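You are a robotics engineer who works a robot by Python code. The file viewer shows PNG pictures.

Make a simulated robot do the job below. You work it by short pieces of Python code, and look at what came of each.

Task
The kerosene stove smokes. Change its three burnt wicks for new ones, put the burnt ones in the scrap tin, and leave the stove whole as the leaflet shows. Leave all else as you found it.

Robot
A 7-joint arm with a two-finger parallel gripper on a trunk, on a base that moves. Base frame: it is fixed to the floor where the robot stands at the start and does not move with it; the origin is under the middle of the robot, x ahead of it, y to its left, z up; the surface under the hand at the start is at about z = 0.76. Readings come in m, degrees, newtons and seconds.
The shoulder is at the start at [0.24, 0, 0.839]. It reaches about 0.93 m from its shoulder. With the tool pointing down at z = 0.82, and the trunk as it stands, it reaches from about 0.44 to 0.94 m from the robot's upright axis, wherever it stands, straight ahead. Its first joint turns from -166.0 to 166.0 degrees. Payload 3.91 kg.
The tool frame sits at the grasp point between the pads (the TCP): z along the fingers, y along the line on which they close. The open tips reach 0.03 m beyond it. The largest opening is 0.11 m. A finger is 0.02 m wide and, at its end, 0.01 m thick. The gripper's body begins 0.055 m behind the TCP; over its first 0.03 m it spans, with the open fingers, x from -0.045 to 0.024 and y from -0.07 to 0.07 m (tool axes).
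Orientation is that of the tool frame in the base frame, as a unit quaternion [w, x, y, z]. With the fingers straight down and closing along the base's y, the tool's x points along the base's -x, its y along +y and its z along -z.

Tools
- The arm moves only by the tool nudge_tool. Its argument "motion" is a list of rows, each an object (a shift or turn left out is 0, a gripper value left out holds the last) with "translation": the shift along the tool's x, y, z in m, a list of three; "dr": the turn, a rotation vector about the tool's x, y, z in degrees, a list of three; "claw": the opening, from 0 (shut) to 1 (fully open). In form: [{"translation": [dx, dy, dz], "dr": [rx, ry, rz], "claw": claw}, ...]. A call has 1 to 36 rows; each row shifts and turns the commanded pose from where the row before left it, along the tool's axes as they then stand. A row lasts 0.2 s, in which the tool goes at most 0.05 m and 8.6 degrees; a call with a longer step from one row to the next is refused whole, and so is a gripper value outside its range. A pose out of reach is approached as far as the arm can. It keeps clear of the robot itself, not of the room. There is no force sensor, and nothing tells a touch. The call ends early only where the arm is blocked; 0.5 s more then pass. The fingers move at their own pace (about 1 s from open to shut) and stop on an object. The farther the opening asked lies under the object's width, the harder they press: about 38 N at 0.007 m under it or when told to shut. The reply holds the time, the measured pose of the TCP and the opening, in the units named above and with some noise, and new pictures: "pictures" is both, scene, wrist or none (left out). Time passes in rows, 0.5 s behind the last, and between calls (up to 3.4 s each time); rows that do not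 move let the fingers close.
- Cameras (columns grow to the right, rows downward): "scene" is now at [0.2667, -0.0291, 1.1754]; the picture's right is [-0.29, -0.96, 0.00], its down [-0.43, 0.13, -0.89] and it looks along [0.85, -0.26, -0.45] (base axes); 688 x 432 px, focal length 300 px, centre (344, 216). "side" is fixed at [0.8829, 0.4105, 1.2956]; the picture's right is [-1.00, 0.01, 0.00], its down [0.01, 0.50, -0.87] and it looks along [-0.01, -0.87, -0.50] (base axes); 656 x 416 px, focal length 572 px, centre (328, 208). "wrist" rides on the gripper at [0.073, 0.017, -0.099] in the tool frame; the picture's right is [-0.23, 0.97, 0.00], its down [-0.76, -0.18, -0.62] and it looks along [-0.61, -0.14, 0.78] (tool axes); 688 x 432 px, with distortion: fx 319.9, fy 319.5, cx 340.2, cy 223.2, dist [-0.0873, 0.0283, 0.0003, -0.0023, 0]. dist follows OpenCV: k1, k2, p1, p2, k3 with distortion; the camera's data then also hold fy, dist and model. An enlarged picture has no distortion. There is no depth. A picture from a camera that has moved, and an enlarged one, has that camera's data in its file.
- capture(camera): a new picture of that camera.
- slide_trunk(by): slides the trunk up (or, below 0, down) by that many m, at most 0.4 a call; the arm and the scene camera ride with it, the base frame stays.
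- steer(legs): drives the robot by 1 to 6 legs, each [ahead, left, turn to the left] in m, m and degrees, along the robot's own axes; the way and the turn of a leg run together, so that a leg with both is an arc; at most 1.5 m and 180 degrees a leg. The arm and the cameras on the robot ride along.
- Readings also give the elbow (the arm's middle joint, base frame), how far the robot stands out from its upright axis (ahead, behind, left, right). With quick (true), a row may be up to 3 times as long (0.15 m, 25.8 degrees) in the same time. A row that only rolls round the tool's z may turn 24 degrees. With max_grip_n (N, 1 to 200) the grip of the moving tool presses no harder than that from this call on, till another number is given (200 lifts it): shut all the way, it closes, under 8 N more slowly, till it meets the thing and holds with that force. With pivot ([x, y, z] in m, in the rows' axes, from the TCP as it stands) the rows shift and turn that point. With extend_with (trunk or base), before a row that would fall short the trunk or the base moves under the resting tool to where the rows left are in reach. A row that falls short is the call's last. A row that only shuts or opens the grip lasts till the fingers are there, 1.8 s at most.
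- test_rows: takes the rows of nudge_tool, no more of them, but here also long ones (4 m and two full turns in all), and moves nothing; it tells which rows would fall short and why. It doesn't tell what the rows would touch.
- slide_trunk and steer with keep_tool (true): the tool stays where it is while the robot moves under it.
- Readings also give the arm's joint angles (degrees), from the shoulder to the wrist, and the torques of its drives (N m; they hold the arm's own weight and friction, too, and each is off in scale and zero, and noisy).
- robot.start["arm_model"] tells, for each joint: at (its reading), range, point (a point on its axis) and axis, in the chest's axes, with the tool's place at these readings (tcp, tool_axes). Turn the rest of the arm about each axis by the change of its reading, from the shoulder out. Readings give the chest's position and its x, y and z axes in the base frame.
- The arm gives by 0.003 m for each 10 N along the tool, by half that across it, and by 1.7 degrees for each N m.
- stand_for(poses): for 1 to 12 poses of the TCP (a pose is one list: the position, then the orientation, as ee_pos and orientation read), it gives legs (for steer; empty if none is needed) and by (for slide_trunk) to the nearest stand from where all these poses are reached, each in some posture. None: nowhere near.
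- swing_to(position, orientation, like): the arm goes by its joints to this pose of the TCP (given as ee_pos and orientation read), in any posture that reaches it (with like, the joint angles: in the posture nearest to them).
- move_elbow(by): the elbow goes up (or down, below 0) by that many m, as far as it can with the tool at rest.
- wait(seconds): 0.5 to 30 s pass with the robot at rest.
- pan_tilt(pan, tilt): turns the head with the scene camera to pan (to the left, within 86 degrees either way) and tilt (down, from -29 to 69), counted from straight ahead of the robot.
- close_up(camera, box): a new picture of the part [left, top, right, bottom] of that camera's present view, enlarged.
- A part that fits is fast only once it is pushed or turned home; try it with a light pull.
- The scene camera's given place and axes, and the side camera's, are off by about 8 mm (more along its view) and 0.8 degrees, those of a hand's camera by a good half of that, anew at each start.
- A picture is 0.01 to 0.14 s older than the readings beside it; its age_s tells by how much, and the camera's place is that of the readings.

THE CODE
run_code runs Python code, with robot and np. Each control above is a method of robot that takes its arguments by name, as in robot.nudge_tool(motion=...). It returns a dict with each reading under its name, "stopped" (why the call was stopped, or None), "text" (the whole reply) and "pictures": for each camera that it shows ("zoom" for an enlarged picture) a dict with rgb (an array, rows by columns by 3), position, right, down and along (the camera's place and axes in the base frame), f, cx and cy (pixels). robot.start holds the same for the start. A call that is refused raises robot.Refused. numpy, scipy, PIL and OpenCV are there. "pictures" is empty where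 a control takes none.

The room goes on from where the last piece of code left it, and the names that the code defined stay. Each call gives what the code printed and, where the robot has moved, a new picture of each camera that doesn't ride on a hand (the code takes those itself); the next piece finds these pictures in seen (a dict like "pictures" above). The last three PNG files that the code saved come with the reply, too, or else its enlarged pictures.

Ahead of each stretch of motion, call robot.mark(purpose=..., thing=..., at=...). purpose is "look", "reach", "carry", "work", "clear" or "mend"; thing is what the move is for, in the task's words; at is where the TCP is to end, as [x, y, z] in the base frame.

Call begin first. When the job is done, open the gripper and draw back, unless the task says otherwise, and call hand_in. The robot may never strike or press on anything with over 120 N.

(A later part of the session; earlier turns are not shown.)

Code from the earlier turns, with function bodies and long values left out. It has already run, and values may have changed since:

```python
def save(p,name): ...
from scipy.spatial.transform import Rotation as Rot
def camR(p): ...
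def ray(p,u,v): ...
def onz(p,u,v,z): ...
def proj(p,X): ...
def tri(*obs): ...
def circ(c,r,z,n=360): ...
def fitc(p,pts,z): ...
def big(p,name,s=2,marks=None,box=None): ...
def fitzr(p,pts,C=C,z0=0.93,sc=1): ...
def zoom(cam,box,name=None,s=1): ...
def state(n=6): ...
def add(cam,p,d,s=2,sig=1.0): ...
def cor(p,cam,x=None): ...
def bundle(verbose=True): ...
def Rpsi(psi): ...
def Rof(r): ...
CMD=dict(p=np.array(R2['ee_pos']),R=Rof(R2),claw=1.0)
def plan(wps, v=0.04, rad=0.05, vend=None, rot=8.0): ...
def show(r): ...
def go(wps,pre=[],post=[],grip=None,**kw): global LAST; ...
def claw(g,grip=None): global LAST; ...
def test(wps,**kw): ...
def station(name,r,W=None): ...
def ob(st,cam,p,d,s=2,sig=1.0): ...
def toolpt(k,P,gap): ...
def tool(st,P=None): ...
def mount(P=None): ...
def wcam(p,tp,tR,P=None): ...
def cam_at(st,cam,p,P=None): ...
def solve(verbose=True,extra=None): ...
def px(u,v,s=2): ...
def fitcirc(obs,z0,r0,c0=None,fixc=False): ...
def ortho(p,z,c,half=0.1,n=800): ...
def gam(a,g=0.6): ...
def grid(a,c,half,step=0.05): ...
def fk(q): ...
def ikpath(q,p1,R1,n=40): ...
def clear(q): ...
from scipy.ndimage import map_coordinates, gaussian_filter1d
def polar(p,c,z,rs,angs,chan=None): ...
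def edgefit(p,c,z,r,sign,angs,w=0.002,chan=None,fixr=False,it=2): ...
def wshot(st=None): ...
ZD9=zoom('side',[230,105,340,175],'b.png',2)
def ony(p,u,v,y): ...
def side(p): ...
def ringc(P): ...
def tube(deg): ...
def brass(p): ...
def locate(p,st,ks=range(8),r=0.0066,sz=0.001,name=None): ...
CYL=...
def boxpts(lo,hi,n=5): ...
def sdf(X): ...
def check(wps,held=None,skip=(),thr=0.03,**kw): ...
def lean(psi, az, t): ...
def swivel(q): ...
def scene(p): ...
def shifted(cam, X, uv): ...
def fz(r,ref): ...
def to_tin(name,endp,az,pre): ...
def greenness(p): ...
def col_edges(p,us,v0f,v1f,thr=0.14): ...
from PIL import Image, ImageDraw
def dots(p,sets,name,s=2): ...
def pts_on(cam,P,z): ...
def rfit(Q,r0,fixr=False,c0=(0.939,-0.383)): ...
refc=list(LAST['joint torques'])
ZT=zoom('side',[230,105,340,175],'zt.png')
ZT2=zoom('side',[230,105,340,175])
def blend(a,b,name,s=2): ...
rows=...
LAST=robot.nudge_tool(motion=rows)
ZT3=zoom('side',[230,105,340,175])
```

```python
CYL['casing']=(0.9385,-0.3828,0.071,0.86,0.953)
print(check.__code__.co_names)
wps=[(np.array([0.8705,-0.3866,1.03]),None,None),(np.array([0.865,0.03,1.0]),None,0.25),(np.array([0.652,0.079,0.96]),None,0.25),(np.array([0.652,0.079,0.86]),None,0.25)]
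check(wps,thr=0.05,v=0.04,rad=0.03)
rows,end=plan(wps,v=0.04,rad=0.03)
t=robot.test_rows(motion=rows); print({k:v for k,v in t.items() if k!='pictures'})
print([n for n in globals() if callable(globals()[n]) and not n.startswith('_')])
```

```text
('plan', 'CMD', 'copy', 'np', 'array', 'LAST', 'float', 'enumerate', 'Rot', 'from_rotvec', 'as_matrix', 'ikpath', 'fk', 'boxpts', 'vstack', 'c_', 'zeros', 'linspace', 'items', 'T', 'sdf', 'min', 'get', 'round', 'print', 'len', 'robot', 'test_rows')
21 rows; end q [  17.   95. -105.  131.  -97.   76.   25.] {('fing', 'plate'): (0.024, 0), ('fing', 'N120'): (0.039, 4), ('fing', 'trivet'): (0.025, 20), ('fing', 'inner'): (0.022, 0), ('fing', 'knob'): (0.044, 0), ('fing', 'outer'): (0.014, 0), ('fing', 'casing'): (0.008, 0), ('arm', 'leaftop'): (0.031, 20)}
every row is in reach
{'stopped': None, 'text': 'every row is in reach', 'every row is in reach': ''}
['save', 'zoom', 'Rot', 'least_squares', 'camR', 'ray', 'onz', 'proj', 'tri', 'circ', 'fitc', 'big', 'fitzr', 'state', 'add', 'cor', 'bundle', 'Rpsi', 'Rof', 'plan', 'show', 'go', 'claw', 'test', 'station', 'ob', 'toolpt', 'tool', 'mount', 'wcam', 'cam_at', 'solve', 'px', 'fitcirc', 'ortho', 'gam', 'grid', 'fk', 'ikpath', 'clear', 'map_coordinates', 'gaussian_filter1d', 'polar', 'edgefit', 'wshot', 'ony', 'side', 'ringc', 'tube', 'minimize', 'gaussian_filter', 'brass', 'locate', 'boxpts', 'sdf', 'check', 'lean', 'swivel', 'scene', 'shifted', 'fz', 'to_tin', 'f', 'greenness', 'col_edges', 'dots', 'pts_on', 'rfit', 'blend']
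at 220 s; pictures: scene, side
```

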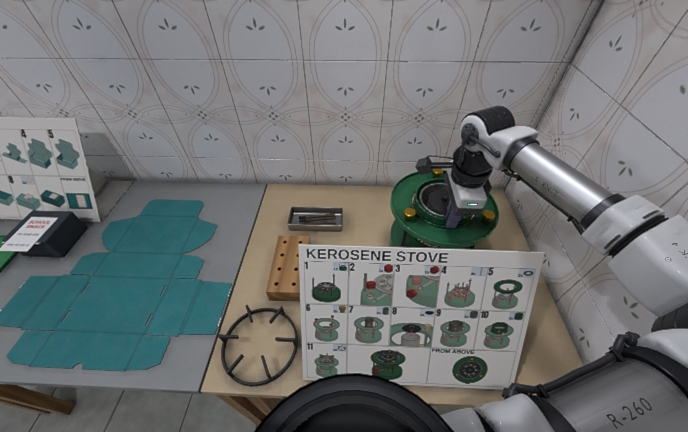

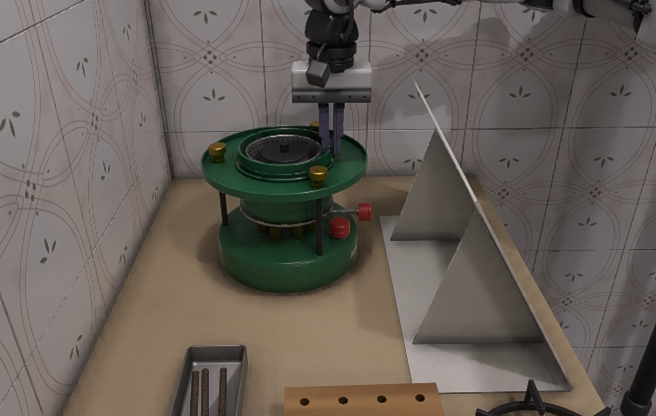

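```python
go([(np.array([0.8702,-0.3866,0.975]),None,None),(np.array([0.8702,-0.3866,1.03]),None,None)],v=0.015,rad=0.001)
ZT4=zoom('side',[230,105,340,175],'zt.png')
blend(ZD9,ZT4,'bl2.png')
st,W=wshot(); big(W,'w_now.png',2)
print(swivel(LAST['joint angles']))
```

```text
t 221.5 pos [0.8718, -0.3849, 1.0311] err mm [1.6 1.7 1.1] rot err [ 0.08 -0.24  0.16] gap 0.0059 stopped None
   q [75.1, 99.0, -83.0, 101.2, -79.9, 94.8, -63.3] tq [1.02, 19.02, 9.72, -0.92, 0.09, 0.13, -0.03] elbow [0.5351, -0.5147, 1.1979] chest z 1.1389
2.6
at 222 s; pictures: scene, side, zt.png, bl2.png, w_now.png
```

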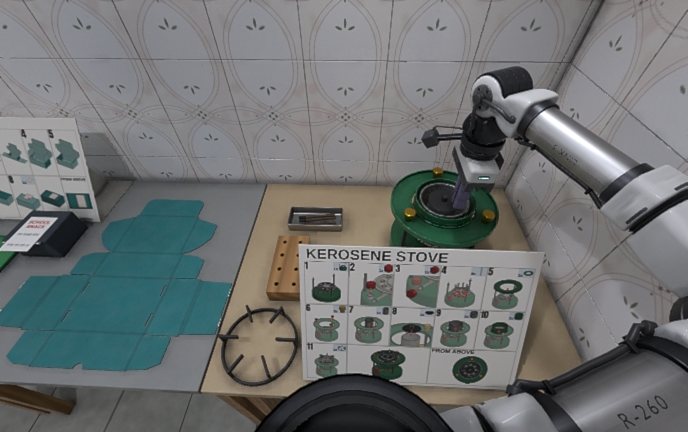

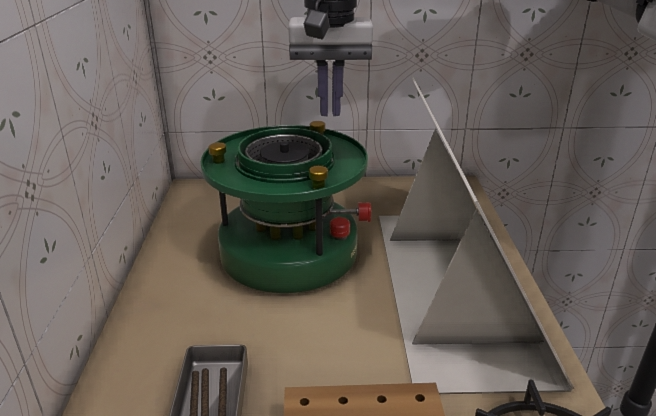

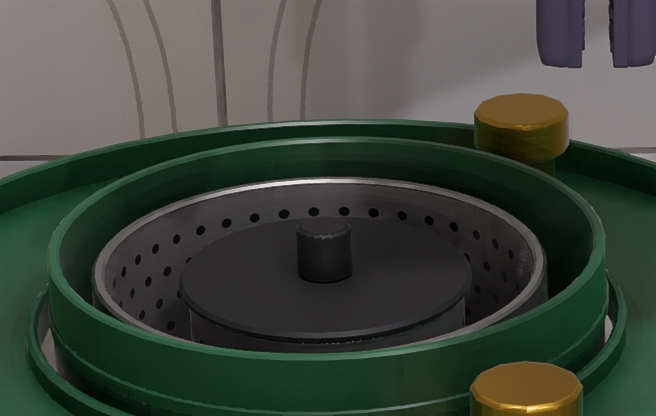

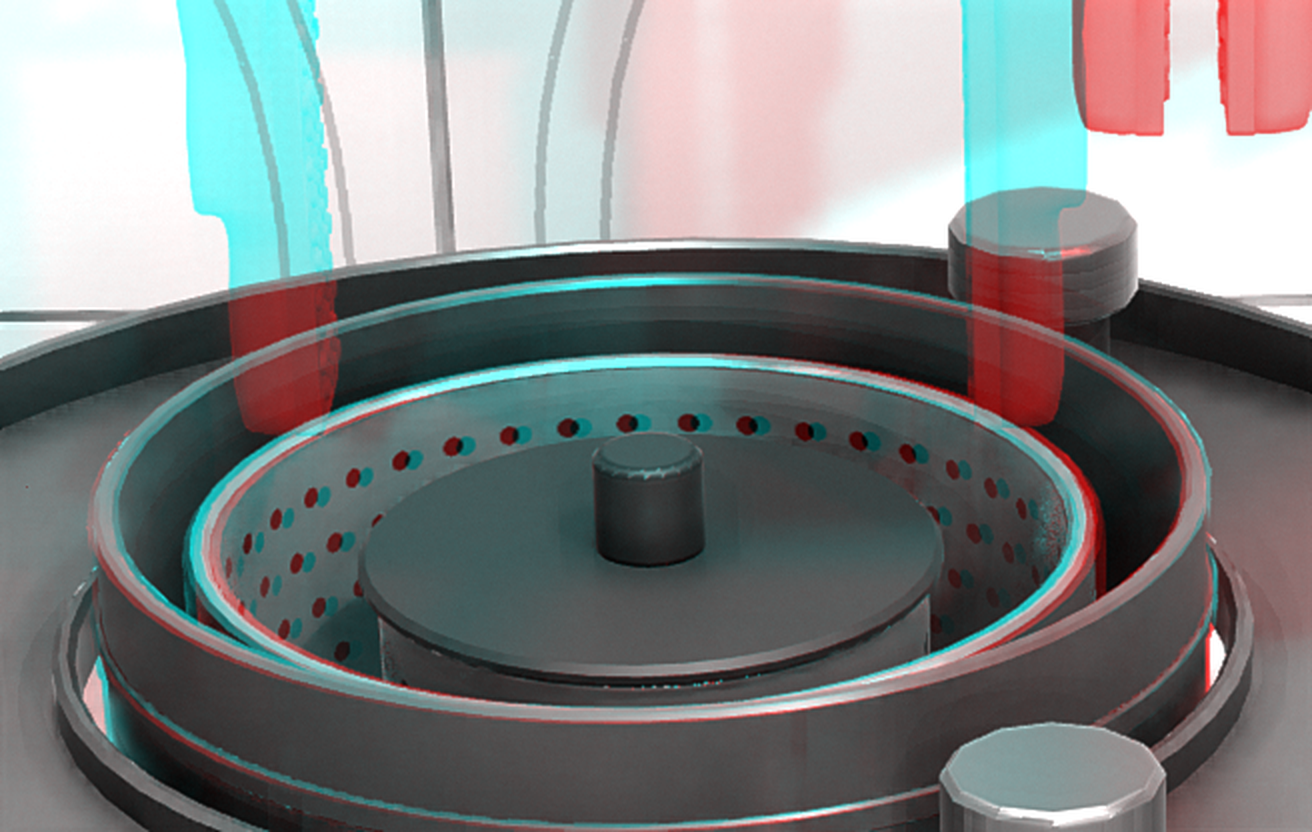

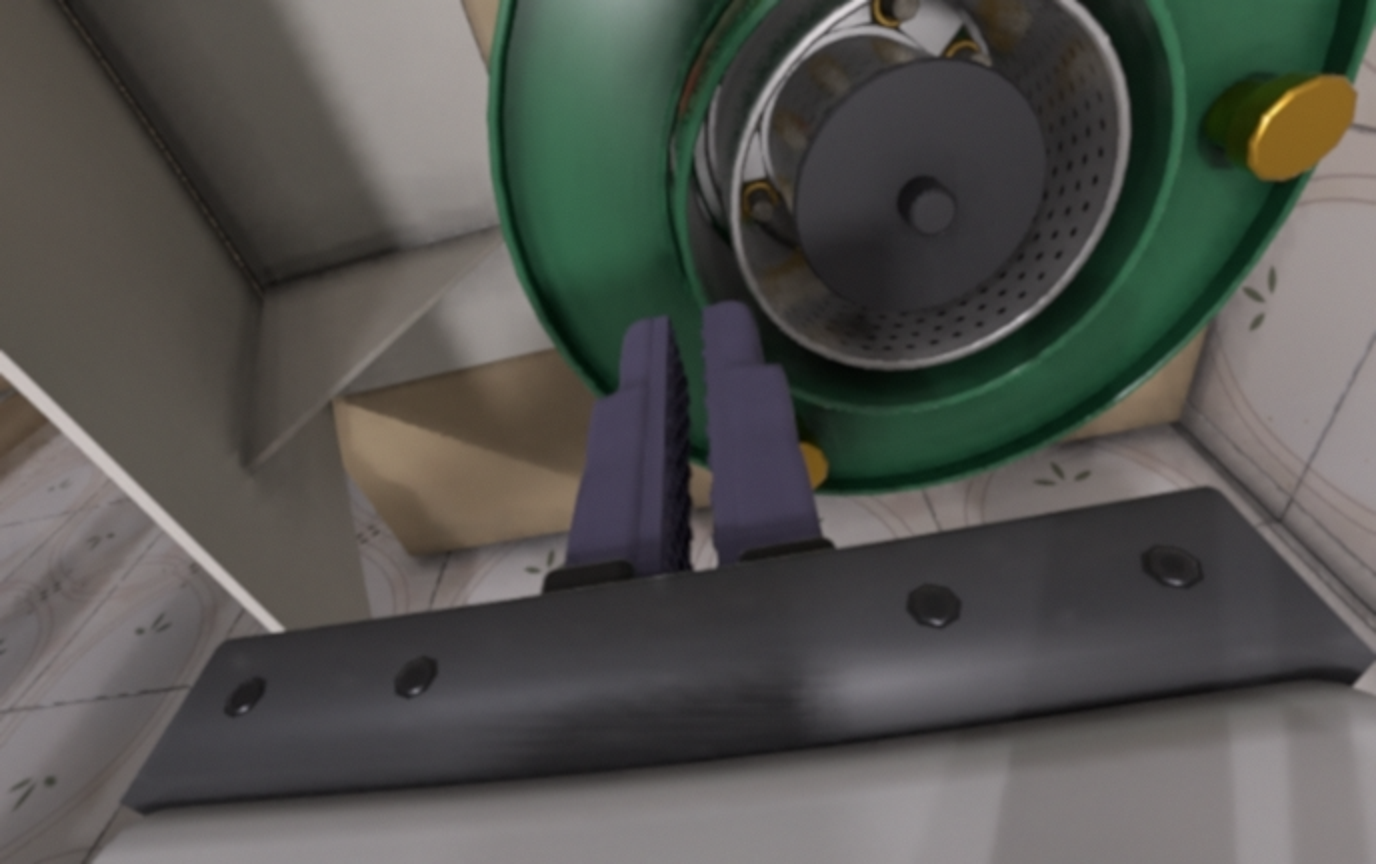

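```python
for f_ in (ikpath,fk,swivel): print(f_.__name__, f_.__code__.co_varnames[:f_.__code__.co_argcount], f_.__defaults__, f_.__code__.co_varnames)
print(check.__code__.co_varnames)
def jac(q):
    p,R,P,A=fk(q)
    P=np.array(P);A=np.array(A)
    return np.vstack([np.cross(A,p-P).T,A.T]),p,R,P
def raise_elbow(q,dz):
    q=np.array(q,float); J,p0,R0,P=jac(q); z0=P[3][2]
    for _ in range(2000):
        J,p,R,P=jac(q)
        if P[3][2]-z0>=dz: break
        n=np.linalg.svd(J)[2][-1]
        if jac(q+n*0.1)[3][3][2]<P[3][2]: n=-n
        e=np.r_[p0-p,Rot.from_matrix(R0@R.T).as_rotvec()]
        q=q+n*0.5+np.degrees(np.linalg.pinv(J)@e)
    return q
def simpath(q,wps,**kw):
    rows,end=plan(wps,**kw); q=np.array(q,float); J,p,R,P=jac(q); out=[]
    for r in rows:
        for k in range(4):
            p=p+R@np.array(r['translation'])/4 if k else p+R@np.array(r['translation'])/4
            for it in range(3):
                J,pp,RR,P=jac(q)
                e=np.r_[p-pp,Rot.from_matrix(R@RR.T).as_rotvec()]
                q=q+np.degrees(np.linalg.pinv(J)@e)
        out.append((p.copy(),q.copy()))
    return out
wps=[(np.array([0.865,0.03,1.0]),None,0.25),(np.array([0.652,0.079,0.96]),None,0.25),(np.array([0.652,0.079,0.8155]),None,0.25)]
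for dz in (0.0,0.08,0.12,0.16):
    q=raise_elbow(LAST['joint angles'],dz)
    o=simpath(q,wps,v=0.04,rad=0.03)
    print(dz,np.round(q),swivel(q),[float(clear(x[1])[0]) for x in o][::2], np.round(o[-1][1]), clear(o[-1][1]))
print([ (j['range']) for j in robot.start['arm_model']['joints']] if 'joints' in robot.start['arm_model'] else robot.start['arm_model'])
```

```text
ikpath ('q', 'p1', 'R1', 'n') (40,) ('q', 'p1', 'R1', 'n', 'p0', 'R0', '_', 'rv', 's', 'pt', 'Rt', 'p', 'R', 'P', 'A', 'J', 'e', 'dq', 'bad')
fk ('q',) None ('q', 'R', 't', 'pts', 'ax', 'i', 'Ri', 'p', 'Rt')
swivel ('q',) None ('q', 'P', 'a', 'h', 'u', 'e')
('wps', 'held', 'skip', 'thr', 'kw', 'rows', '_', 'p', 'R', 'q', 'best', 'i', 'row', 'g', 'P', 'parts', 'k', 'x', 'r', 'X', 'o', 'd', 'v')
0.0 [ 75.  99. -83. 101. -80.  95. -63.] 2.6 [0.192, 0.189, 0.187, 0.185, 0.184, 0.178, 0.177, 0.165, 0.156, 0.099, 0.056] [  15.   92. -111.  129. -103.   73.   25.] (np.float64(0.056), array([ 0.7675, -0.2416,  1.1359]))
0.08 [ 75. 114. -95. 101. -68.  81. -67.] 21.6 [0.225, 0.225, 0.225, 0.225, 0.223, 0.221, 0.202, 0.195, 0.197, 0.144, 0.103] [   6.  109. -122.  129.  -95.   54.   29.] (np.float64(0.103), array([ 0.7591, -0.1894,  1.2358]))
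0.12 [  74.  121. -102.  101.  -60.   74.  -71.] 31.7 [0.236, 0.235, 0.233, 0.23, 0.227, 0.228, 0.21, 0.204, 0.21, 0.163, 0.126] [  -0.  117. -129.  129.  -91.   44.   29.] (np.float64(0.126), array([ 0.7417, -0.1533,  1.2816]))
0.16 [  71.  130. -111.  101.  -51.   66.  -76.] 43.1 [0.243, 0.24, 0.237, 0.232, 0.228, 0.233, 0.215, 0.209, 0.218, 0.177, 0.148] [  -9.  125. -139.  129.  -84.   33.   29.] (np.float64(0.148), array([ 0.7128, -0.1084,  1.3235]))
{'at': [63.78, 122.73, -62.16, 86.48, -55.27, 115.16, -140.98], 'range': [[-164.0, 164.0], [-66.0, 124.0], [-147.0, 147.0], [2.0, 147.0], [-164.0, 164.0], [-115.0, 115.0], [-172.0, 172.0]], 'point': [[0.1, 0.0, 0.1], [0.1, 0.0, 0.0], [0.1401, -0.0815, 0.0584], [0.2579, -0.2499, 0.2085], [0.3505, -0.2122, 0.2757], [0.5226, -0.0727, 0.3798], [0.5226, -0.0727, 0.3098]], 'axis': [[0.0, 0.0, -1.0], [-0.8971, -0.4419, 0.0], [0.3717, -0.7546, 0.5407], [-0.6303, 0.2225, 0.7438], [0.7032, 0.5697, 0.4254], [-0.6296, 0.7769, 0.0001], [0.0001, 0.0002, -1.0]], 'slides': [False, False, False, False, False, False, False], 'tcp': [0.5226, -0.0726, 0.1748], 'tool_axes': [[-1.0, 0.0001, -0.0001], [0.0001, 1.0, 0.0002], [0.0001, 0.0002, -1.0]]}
at 222 s; pictures: none, as the robot has not moved
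```

```python
robot.mark(purpose='reach',thing='pan support',at=[0.652,0.079,0.818])
wps=[(np.array([0.855,0.03,1.0]),None,0.25),(np.array([0.652,0.079,0.95]),None,0.25)]
check(wps,thr=0.06,v=0.04,rad=0.08)
o=simpath(LAST['joint angles'],wps,v=0.04,rad=0.08); print([float(clear(x[1])[0]) for x in o])
```

```text
17 rows; end q [ 19. 101. -92. 132. -83.  81.  23.] {('fing', 'plate'): (0.053, 3), ('fing', 'N120'): (0.039, 2), ('fing', 'inner'): (0.055, 0), ('fing', 'knob'): (0.054, 0), ('fing', 'outer'): (0.049, 1), ('fing', 'casing'): (0.043, 1)}
every row is in reach
[0.192, 0.191, 0.189, 0.188, 0.187, 0.187, 0.186, 0.185, 0.185, 0.183, 0.18, 0.178, 0.171, 0.163, 0.158, 0.156, 0.156]
at 222 s; pictures: scene, side
```

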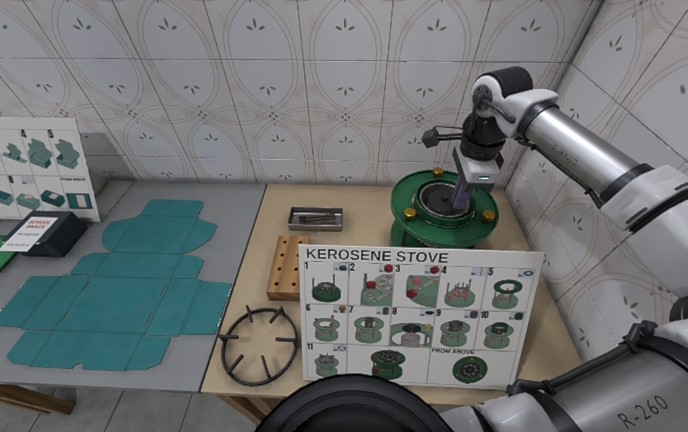

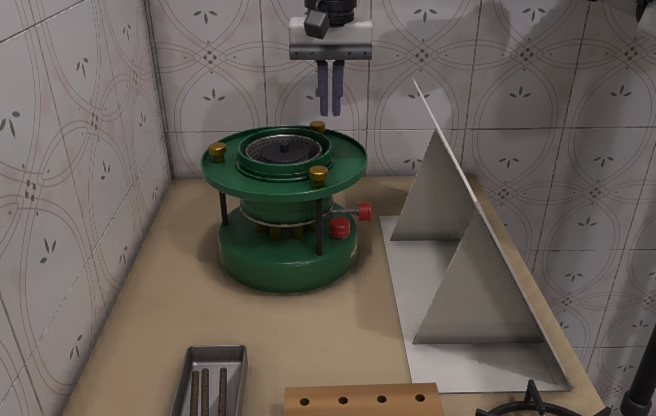

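```python
go(wps,v=0.04,rad=0.08)
q=LAST['joint angles']; print(clear(q),swivel(q))
st,W=wshot(); big(W,'w_now.png',2)
for dz in (0.0,0.06,0.09,0.12,0.15):
    q1=raise_elbow(q,dz)
    o=simpath(q1,[(np.array([0.652,0.079,0.8155]),None,0.25)],v=0.04,rad=0.03)
    print(dz,np.round(q1),swivel(q1),[float(clear(x[1])[0]) for x in o], np.round(o[-1][1]))
```

```text
t 225.3 pos [0.6492, 0.0797, 0.9516] err mm [-2.8  0.7  1.6] rot err [ 0.   -0.32  0.16] gap 0.0271 stopped None
   q [18.3, 100.8, -92.0, 132.6, -83.7, 81.4, 23.3] tq [0.43, 14.34, 8.15, -0.64, 0.12, -0.02, 0.05] elbow [0.757, -0.2627, 1.2048] chest z 1.1406
(np.float64(0.154), array([ 0.7579, -0.2591,  1.2052])) 10.7
0.0 [ 18. 101. -92. 133. -84.  81.  23.] 10.7 [0.14, 0.116, 0.091, 0.067, 0.055] [  15.   91. -111.  129. -103.   73.   26.]
0.06 [ 17. 111. -97. 133. -79.  71.  22.] 22.2 [0.166, 0.141, 0.117, 0.093, 0.08] [  11.  100. -116.  129.  -99.   63.   28.]
0.09 [  17.  117. -100.  133.  -76.   65.   20.] 28.4 [0.178, 0.154, 0.13, 0.106, 0.094] [   8.  105. -120.  129.  -97.   58.   29.]
0.12 [  15.  123. -103.  133.  -72.   60.   18.] 34.7 [0.188, 0.165, 0.142, 0.12, 0.107] [   5.  110. -123.  129.  -95.   52.   30.]
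0.15 [  13.  129. -107.  133.  -68.   54.   16.] 41.4 [0.197, 0.175, 0.154, 0.133, 0.122] [   1.  115. -128.  129.  -92.   46.   30.]
at 225 s; pictures: scene, side, w_now.png
```

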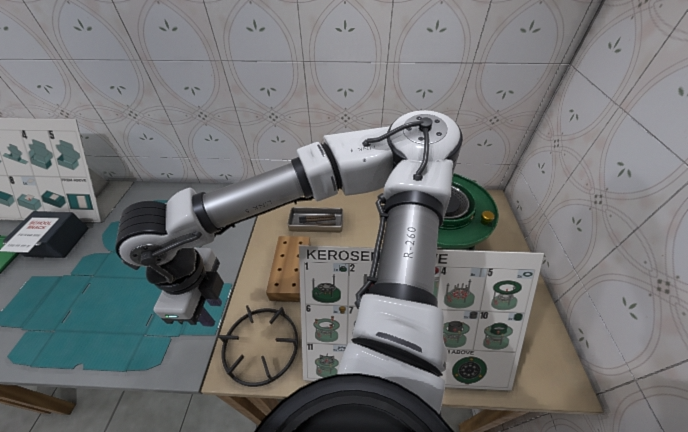

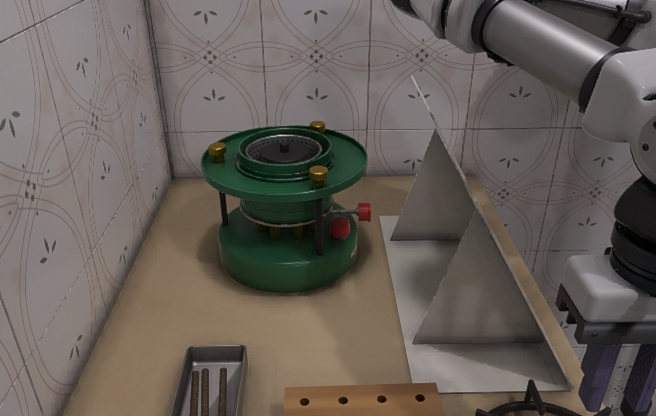

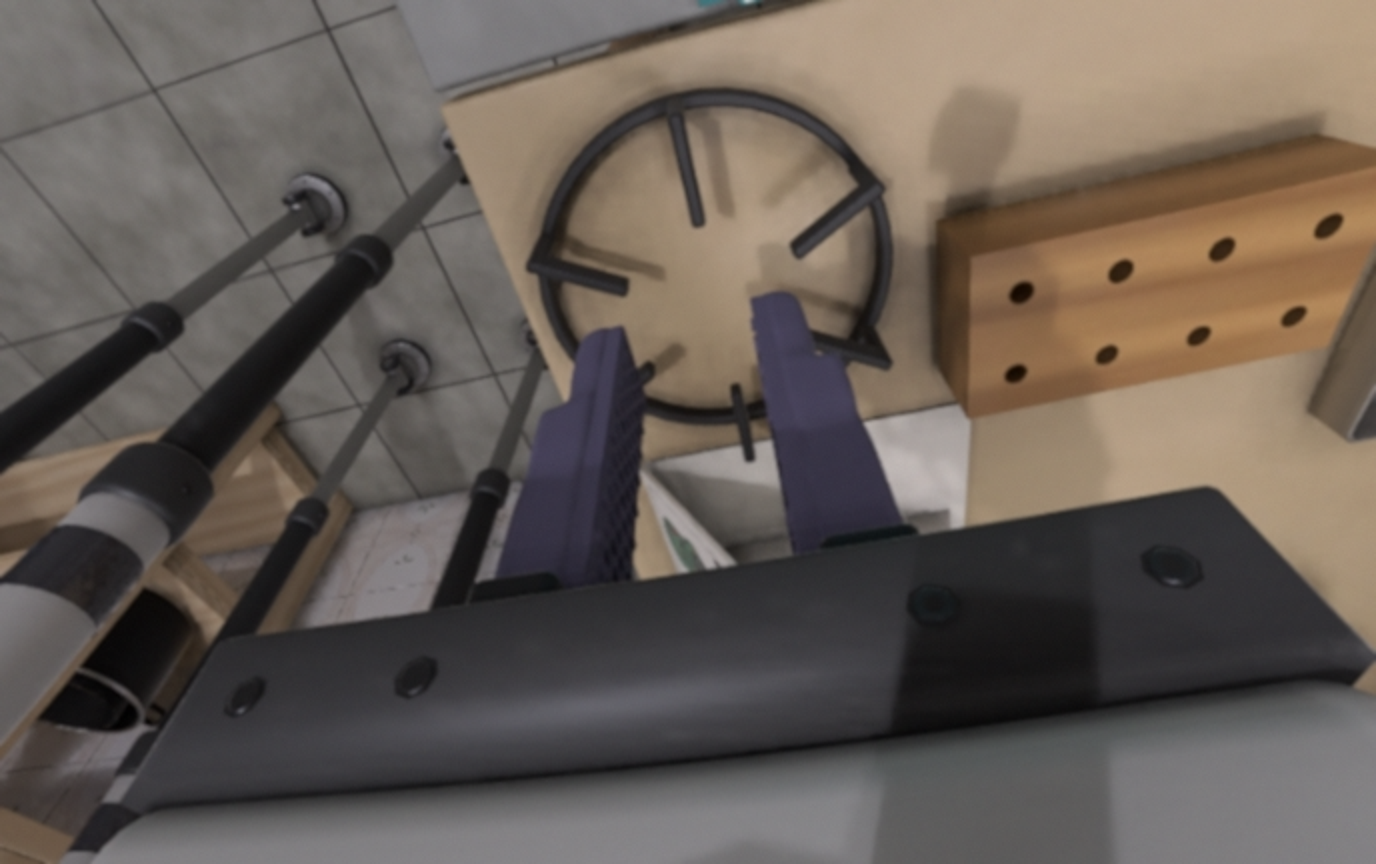

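```python
cw=cam_at(st,'wrist',W)
zt=0.7605+0.0438
for nm,(u,v) in dict(out=(675,108),inn=(698,220),a_out=(880,185),b_out=(532,264),c_out=(888,358),d_out=(750,457)).items(): print(nm,np.round(onz(cw,*px(u,v),zt),4))
LAST=robot.move_elbow(by=0.11); show(LAST)
q=LAST['joint angles']; print(clear(q),swivel(q))
o=simpath(q,[(np.array([0.652,0.079,0.8155]),None,0.25)],v=0.04,rad=0.03); print([float(clear(x[1])[0]) for x in o])
```

```text
out [0.6518 0.1102 0.8043]
inn [0.6511 0.0691 0.8043]
a_out [0.7211 0.0673 0.8043]
b_out [0.5823 0.067  0.8043]
c_out [ 0.7211 -0.0105  0.8043]
d_out [ 0.6512 -0.0531  0.8043]
t 226.4 pos [0.6485, 0.0817, 0.9513] err mm [-3.5  2.7  1.3] rot err [ 0.   -0.32  0.16] gap 0.0271 stopped None
   q [16.0, 120.2, -100.9, 132.5, -73.2, 62.6, 19.0] tq [1.13, 13.61, 7.0, -2.77, 0.09, 0.22, 0.0] elbow [0.7208, -0.236, 1.3131] chest z 1.1371
(np.float64(0.199), array([ 0.7227, -0.235 ,  1.3143])) 31.8
[0.186, 0.163, 0.139, 0.116, 0.104]
at 226 s; pictures: scene, side
```

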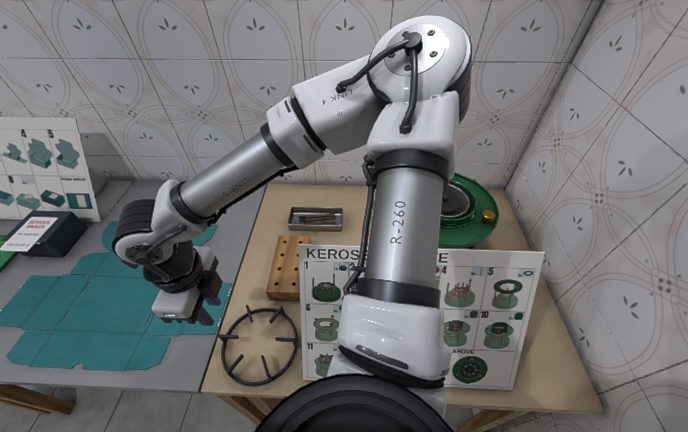

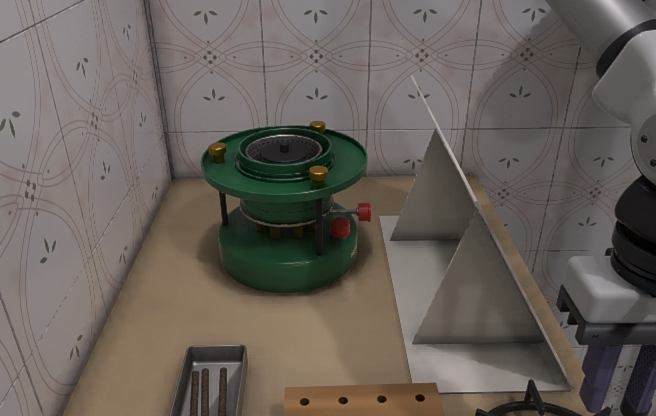

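```python
go([(np.array([0.6538,0.0785,0.86]),None,None),(np.array([0.6538,0.0785,0.8165]),None,None)],v=0.03,rad=0.01)
q=LAST['joint angles']; print(clear(q),swivel(q))
st,W=wshot(); big(W,'w_now.png',2)
Zq=zoom('scene',[205,290,335,390],'zq.png')
```

```text
t 228.1 pos [0.65, 0.0791, 0.8183] err mm [-3.8  0.6  1.8] rot err [ 0.08 -0.24  0.16] gap 0.0271 stopped None
   q [11.7, 99.1, -115.2, 129.2, -99.3, 64.8, 27.2] tq [-0.53, 15.63, 7.59, 0.64, -0.14, 0.11, 0.05] elbow [0.7684, -0.2242, 1.1806] chest z 1.1408
(np.float64(0.077), array([ 0.7676, -0.2227,  1.1811])) 19.9
at 228 s; pictures: scene, side, w_now.png, zq.png
```

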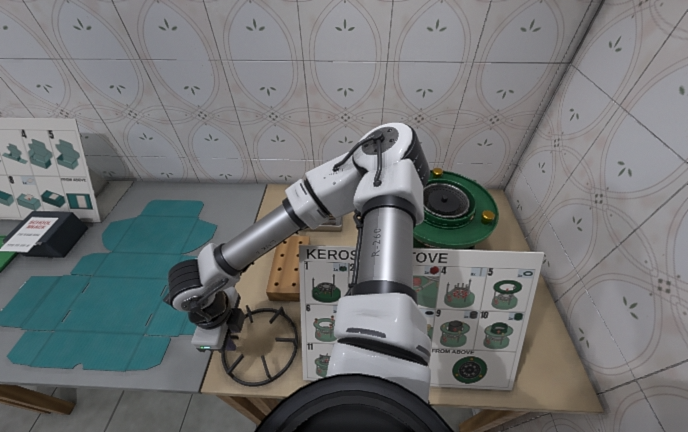

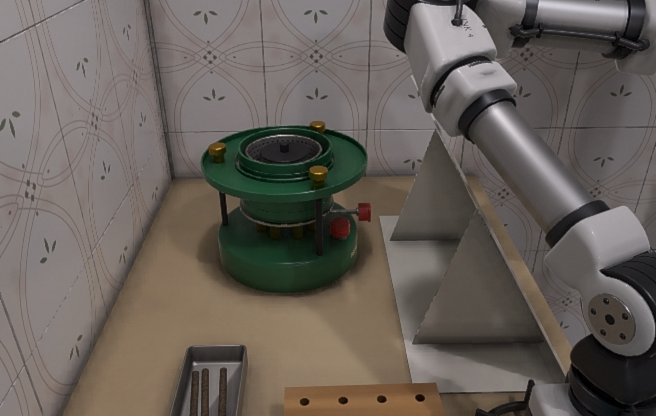

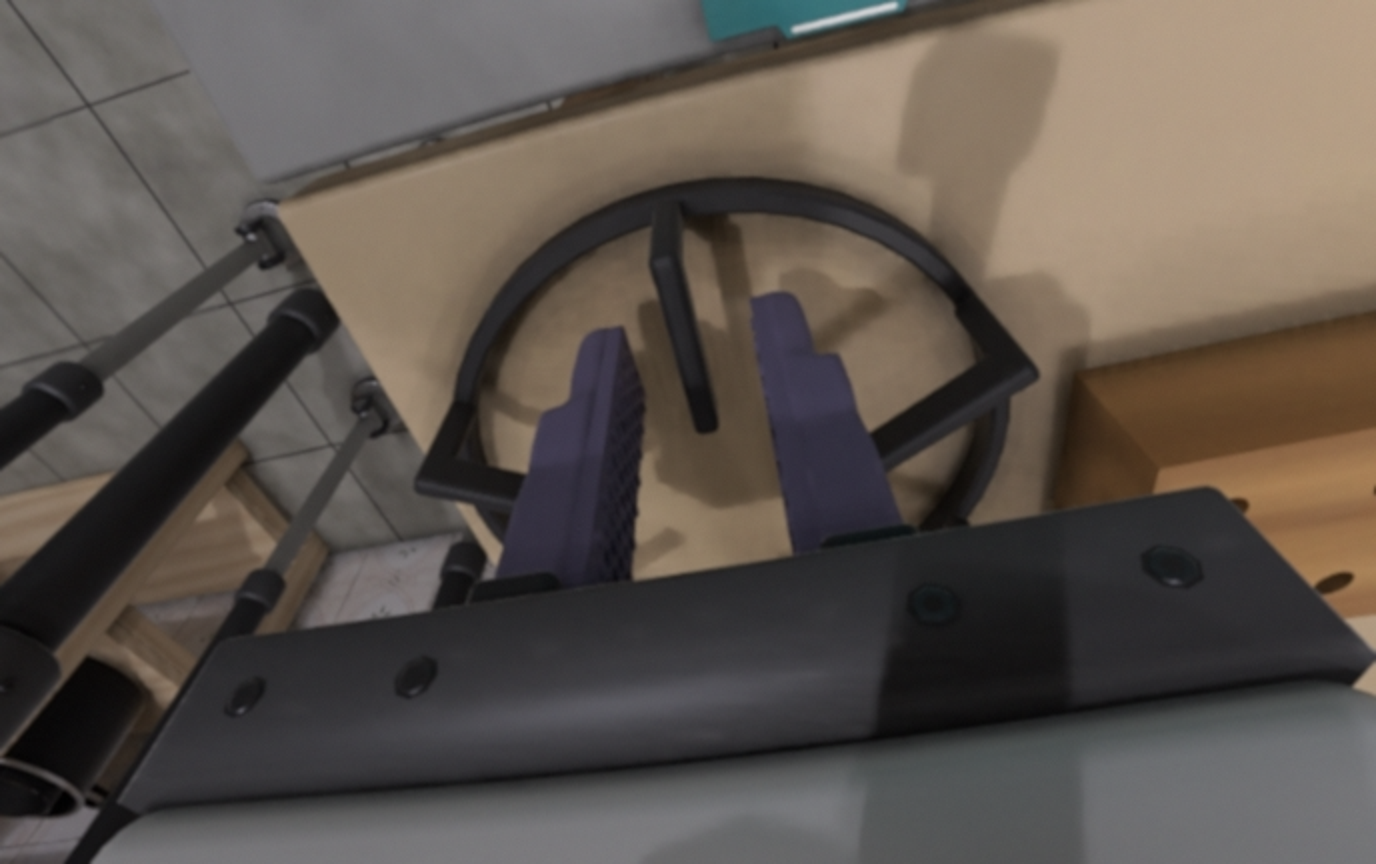

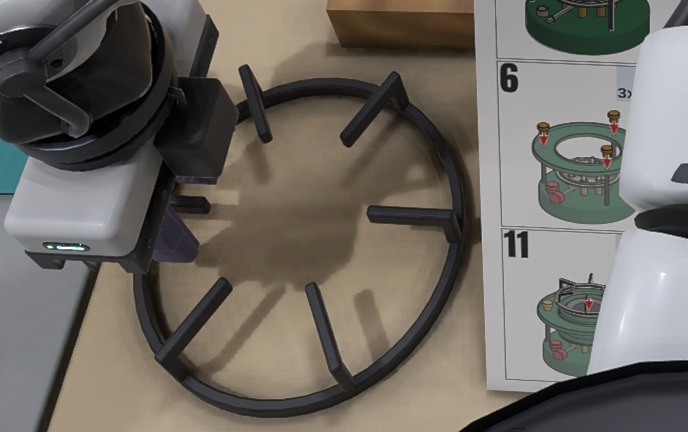

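```python
reft=list(LAST['joint torques'])
claw(0,grip=200)
st,W=wshot(); WT0=W; big(W,'w_now.png',2)
CYL.pop('trivet',None)
pn=np.array([0.6505,0.0795,0.818]); Rn=CMD['R']; ct=np.array([0.6512,0.028])
pts=np.vstack([circ(ct,0.080,0.7635,36),circ(ct,0.080,0.80,12)])
HELDT=((pts-pn)@Rn,0.003)
wps=[(np.array([0.6538,0.092,0.93]),None,None),(np.array([0.90,0.092,1.05]),None,None),(np.array([0.9405,-0.3325,1.05]),None,None),(np.array([0.9405,-0.3325,1.025]),None,None)]
check(wps,held=HELDT,thr=0.05,v=0.033,rad=0.06)
o=simpath(LAST['joint angles'],wps,v=0.033,rad=0.06); print([float(clear(x[1])[0]) for x in o])
```

```text
t 228.8 pos [0.65, 0.0793, 0.8182] err mm [-3.8  0.8  1.7] rot err [ 0.16 -0.16  0.08] gap 0.0051 stopped None
   q [11.7, 99.1, -115.2, 129.2, -99.3, 64.8, 27.2] tq [0.64, 15.82, 7.73, 0.93, -0.23, 0.15, -0.03] elbow [0.7684, -0.2242, 1.1806] chest z 1.1408
26 rows; end q [ 62. 105. -91.  90. -75.  89. -62.] {('fing', 'outer'): (0.048, 25), ('fing', 'casing'): (0.042, 25), ('fing', 'table'): (0.044, 0), ('held', 'plate'): (0.03, 25), ('held', 'N0'): (0.013, 25), ('held', 'N120'): (0.015, 25), ('held', 'N240'): (0.014, 25), ('held', 'inner'): (0.046, 25), ('held', 'knob'): (0.037, 22), ('held', 'outer'): (0.028, 25), ('held', 'casing'): (0.016, 25), ('held', 'block'): (0.018, 0), ('held', 'leaftop'): (0.035, 5), ('held', 'table'): (0.016, 0), ('arm', 'leaftop'): (0.033, 0)}
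every row is in reach
[0.09, 0.114, 0.137, 0.157, 0.169, 0.177, 0.186, 0.197, 0.208, 0.212, 0.213, 0.214, 0.216, 0.218, 0.221, 0.224, 0.227, 0.229, 0.228, 0.226, 0.225, 0.223, 0.221, 0.22, 0.213, 0.201]
at 229 s; pictures: scene, side, w_now.png
```

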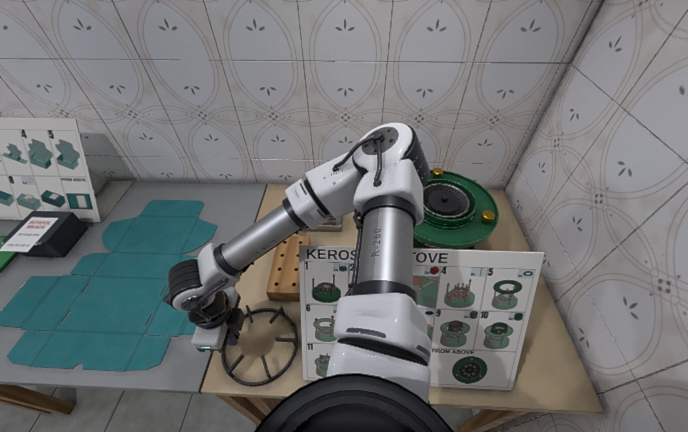

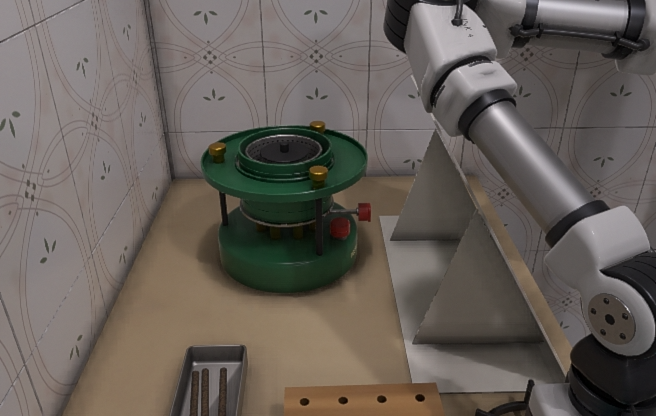

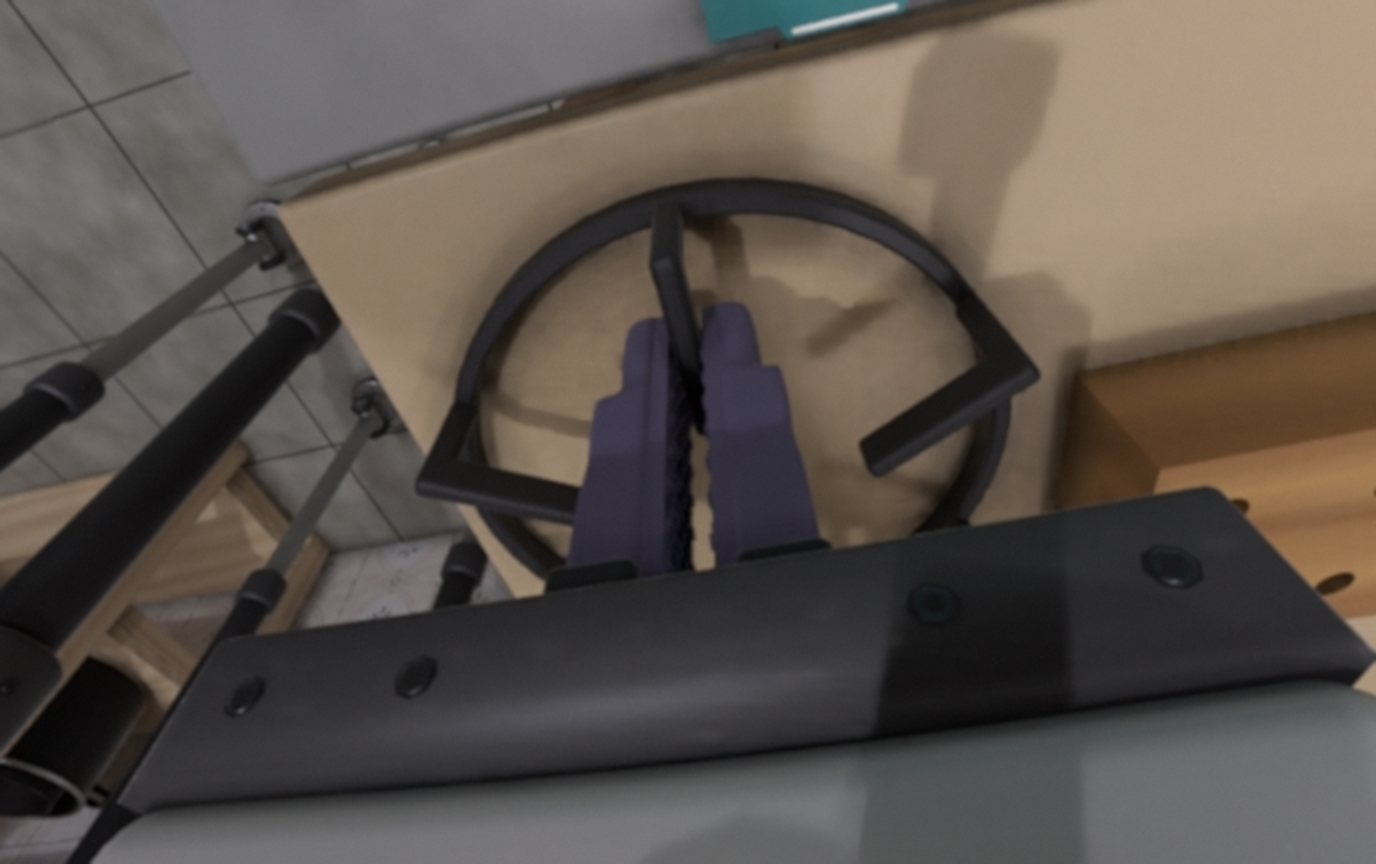

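```python
robot.mark(purpose='carry',thing='pan support',at=[0.9400,-0.3315,0.988])
wps=[(np.array([0.6538,0.094,0.93]),None,None),(np.array([0.90,0.094,1.06]),None,None),(np.array([0.9405,-0.3330,1.06]),None,None),(np.array([0.9405,-0.3330,1.025]),None,None)]
go(wps,v=0.032,rad=0.05)
q=LAST['joint angles']; print(clear(q),swivel(q))
st,W=wshot(); big(W,'w_now.png',2)
ZA=zoom('side',[215,100,355,189],'za.png')
ZB=zoom('scene',[395,165,505,234],'zb.png')
```

```text
t 234.6 pos [0.9406, -0.3303, 1.0253] err mm [0.1 2.7 0.3] rot err [-0.16 -0.16  0.32] gap 0.0051 stopped None
   q [61.5, 103.6, -90.2, 90.7, -76.7, 89.5, -61.3] tq [-0.21, 23.02, 10.89, -2.41, -0.25, 0.23, 0.0] elbow [0.6059, -0.4757, 1.2276] chest z 1.1408
(np.float64(0.198), array([ 0.6095, -0.4726,  1.2235])) 9.9
at 235 s; pictures: scene, side, w_now.png, za.png, zb.png
```

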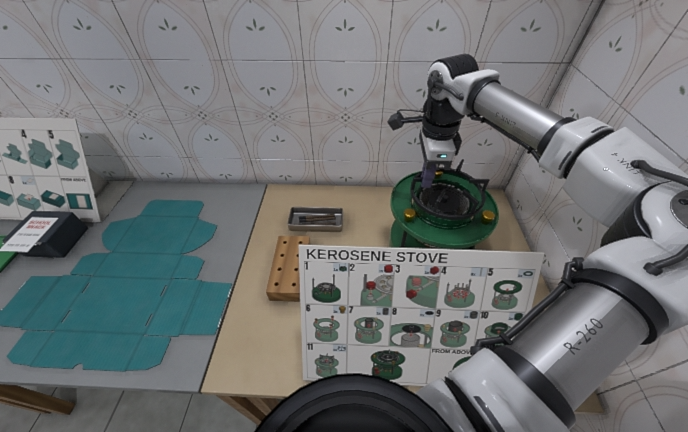

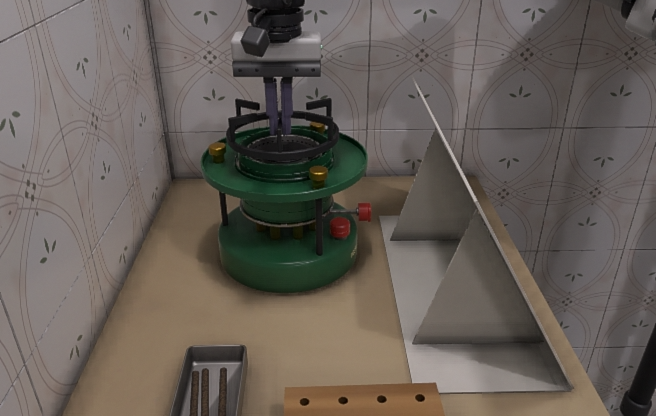

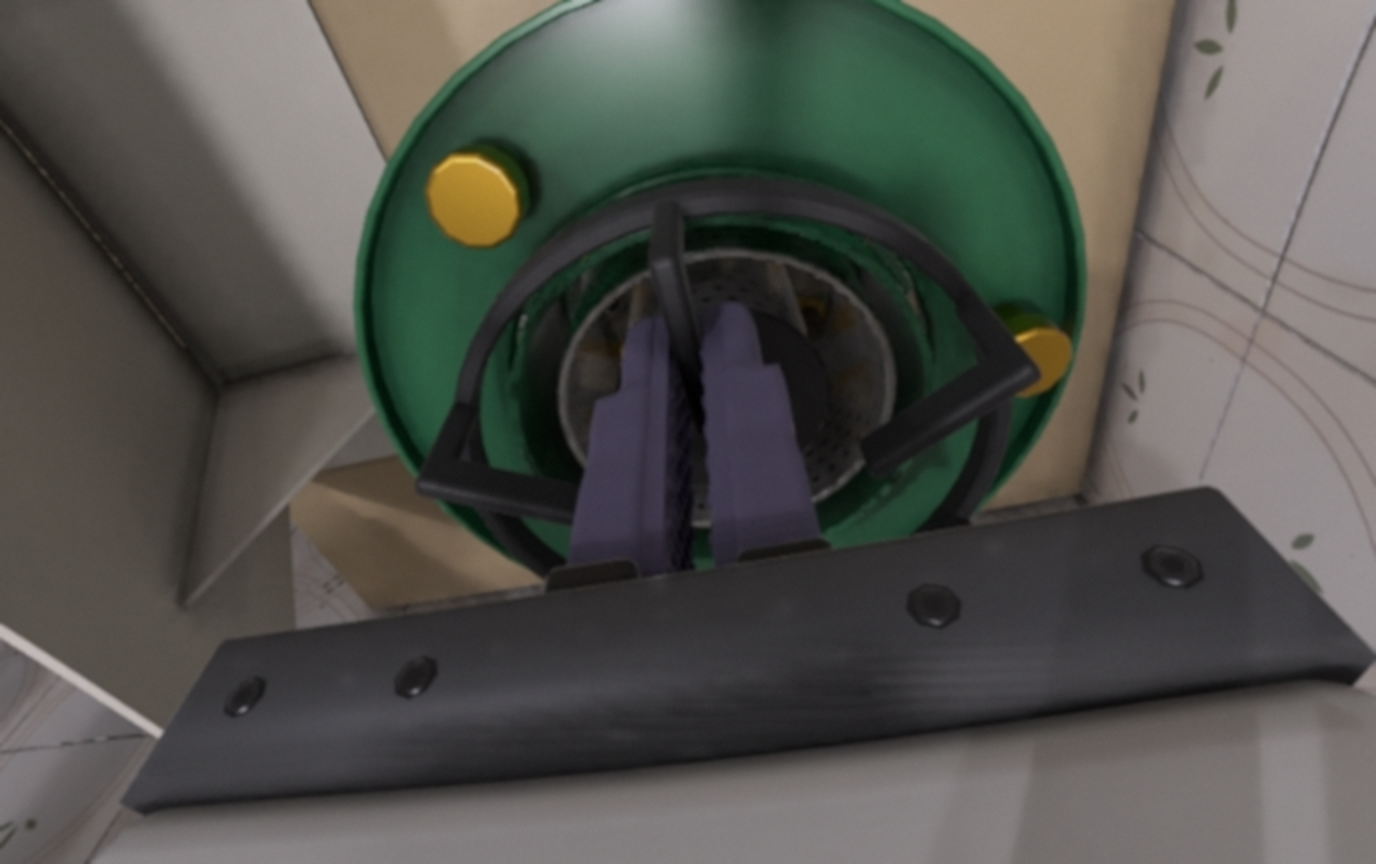

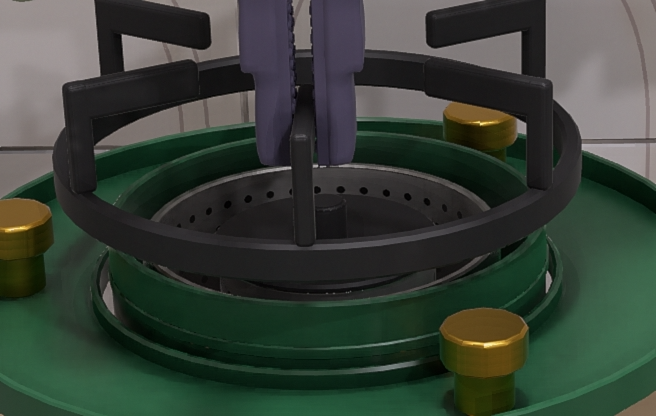

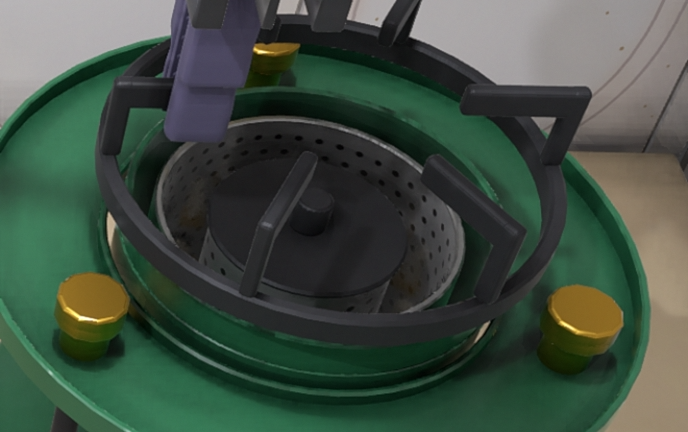

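```python
cA=side(ZA); cB=scene(ZB)
def ring_edge(cam,c,r,z,angs,w=0.005,thr=0.14):
    G=greenness(cam); out=[]
    for a in angs:
        rs=np.linspace(r-w,r+w,81)
        X=np.c_[c[0]+rs*np.cos(np.radians(a)),c[1]+rs*np.sin(np.radians(a)),np.full(81,z)]
        uv=np.array([proj(cam,x) for x in X]).reshape(-1,2)
        g=map_coordinates(G,[uv[:,1],uv[:,0]],order=1)
        idx=np.where((g[:-1]<thr)&(g[1:]>=thr))[0]
        if len(idx)!=1 or g[0]>thr*0.6 or g[-1]<thr*1.3: continue
        i=idx[0]; t=(thr-g[i])/(g[i+1]-g[i]); out.append(uv[i]*(1-t)+uv[i+1]*t)
    return np.array(out)
c=np.array([0.940,-0.382])
eA=ring_edge(cA,c,0.083,0.968,range(0,190,3)); eB=ring_edge(cB,c,0.083,0.968,range(75,255,3))
dots(ZA,[(eA,'red')],'za.png'); dots(ZB,[(eB,'red')],'zb.png')
for z in (0.966,0.967,0.968,0.969,0.970):
    a=rfit(pts_on(cA,eA,z),0.083); b=rfit(pts_on(cB,eB,z),0.083)
    print(z,np.round(a[0],4),round(a[1]*1000,2),np.round(b[0],4),round(b[1]*1000,2))
```

```text
0.966 [ 0.9402 -0.3841  0.083 ] 0.17 [ 0.9415 -0.3834  0.0829] 0.19
0.967 [ 0.9401 -0.3817  0.0828] 0.17 [ 0.9404 -0.383   0.0827] 0.19
0.968 [ 0.9399 -0.3793  0.0825] 0.17 [ 0.9393 -0.3825  0.0826] 0.19
0.969 [ 0.9397 -0.3769  0.0823] 0.16 [ 0.9382 -0.3821  0.0824] 0.19
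0.97 [ 0.9396 -0.3745  0.082 ] 0.16 [ 0.9372 -0.3817  0.0822] 0.19
at 235 s; pictures: za.png, zb.png
```

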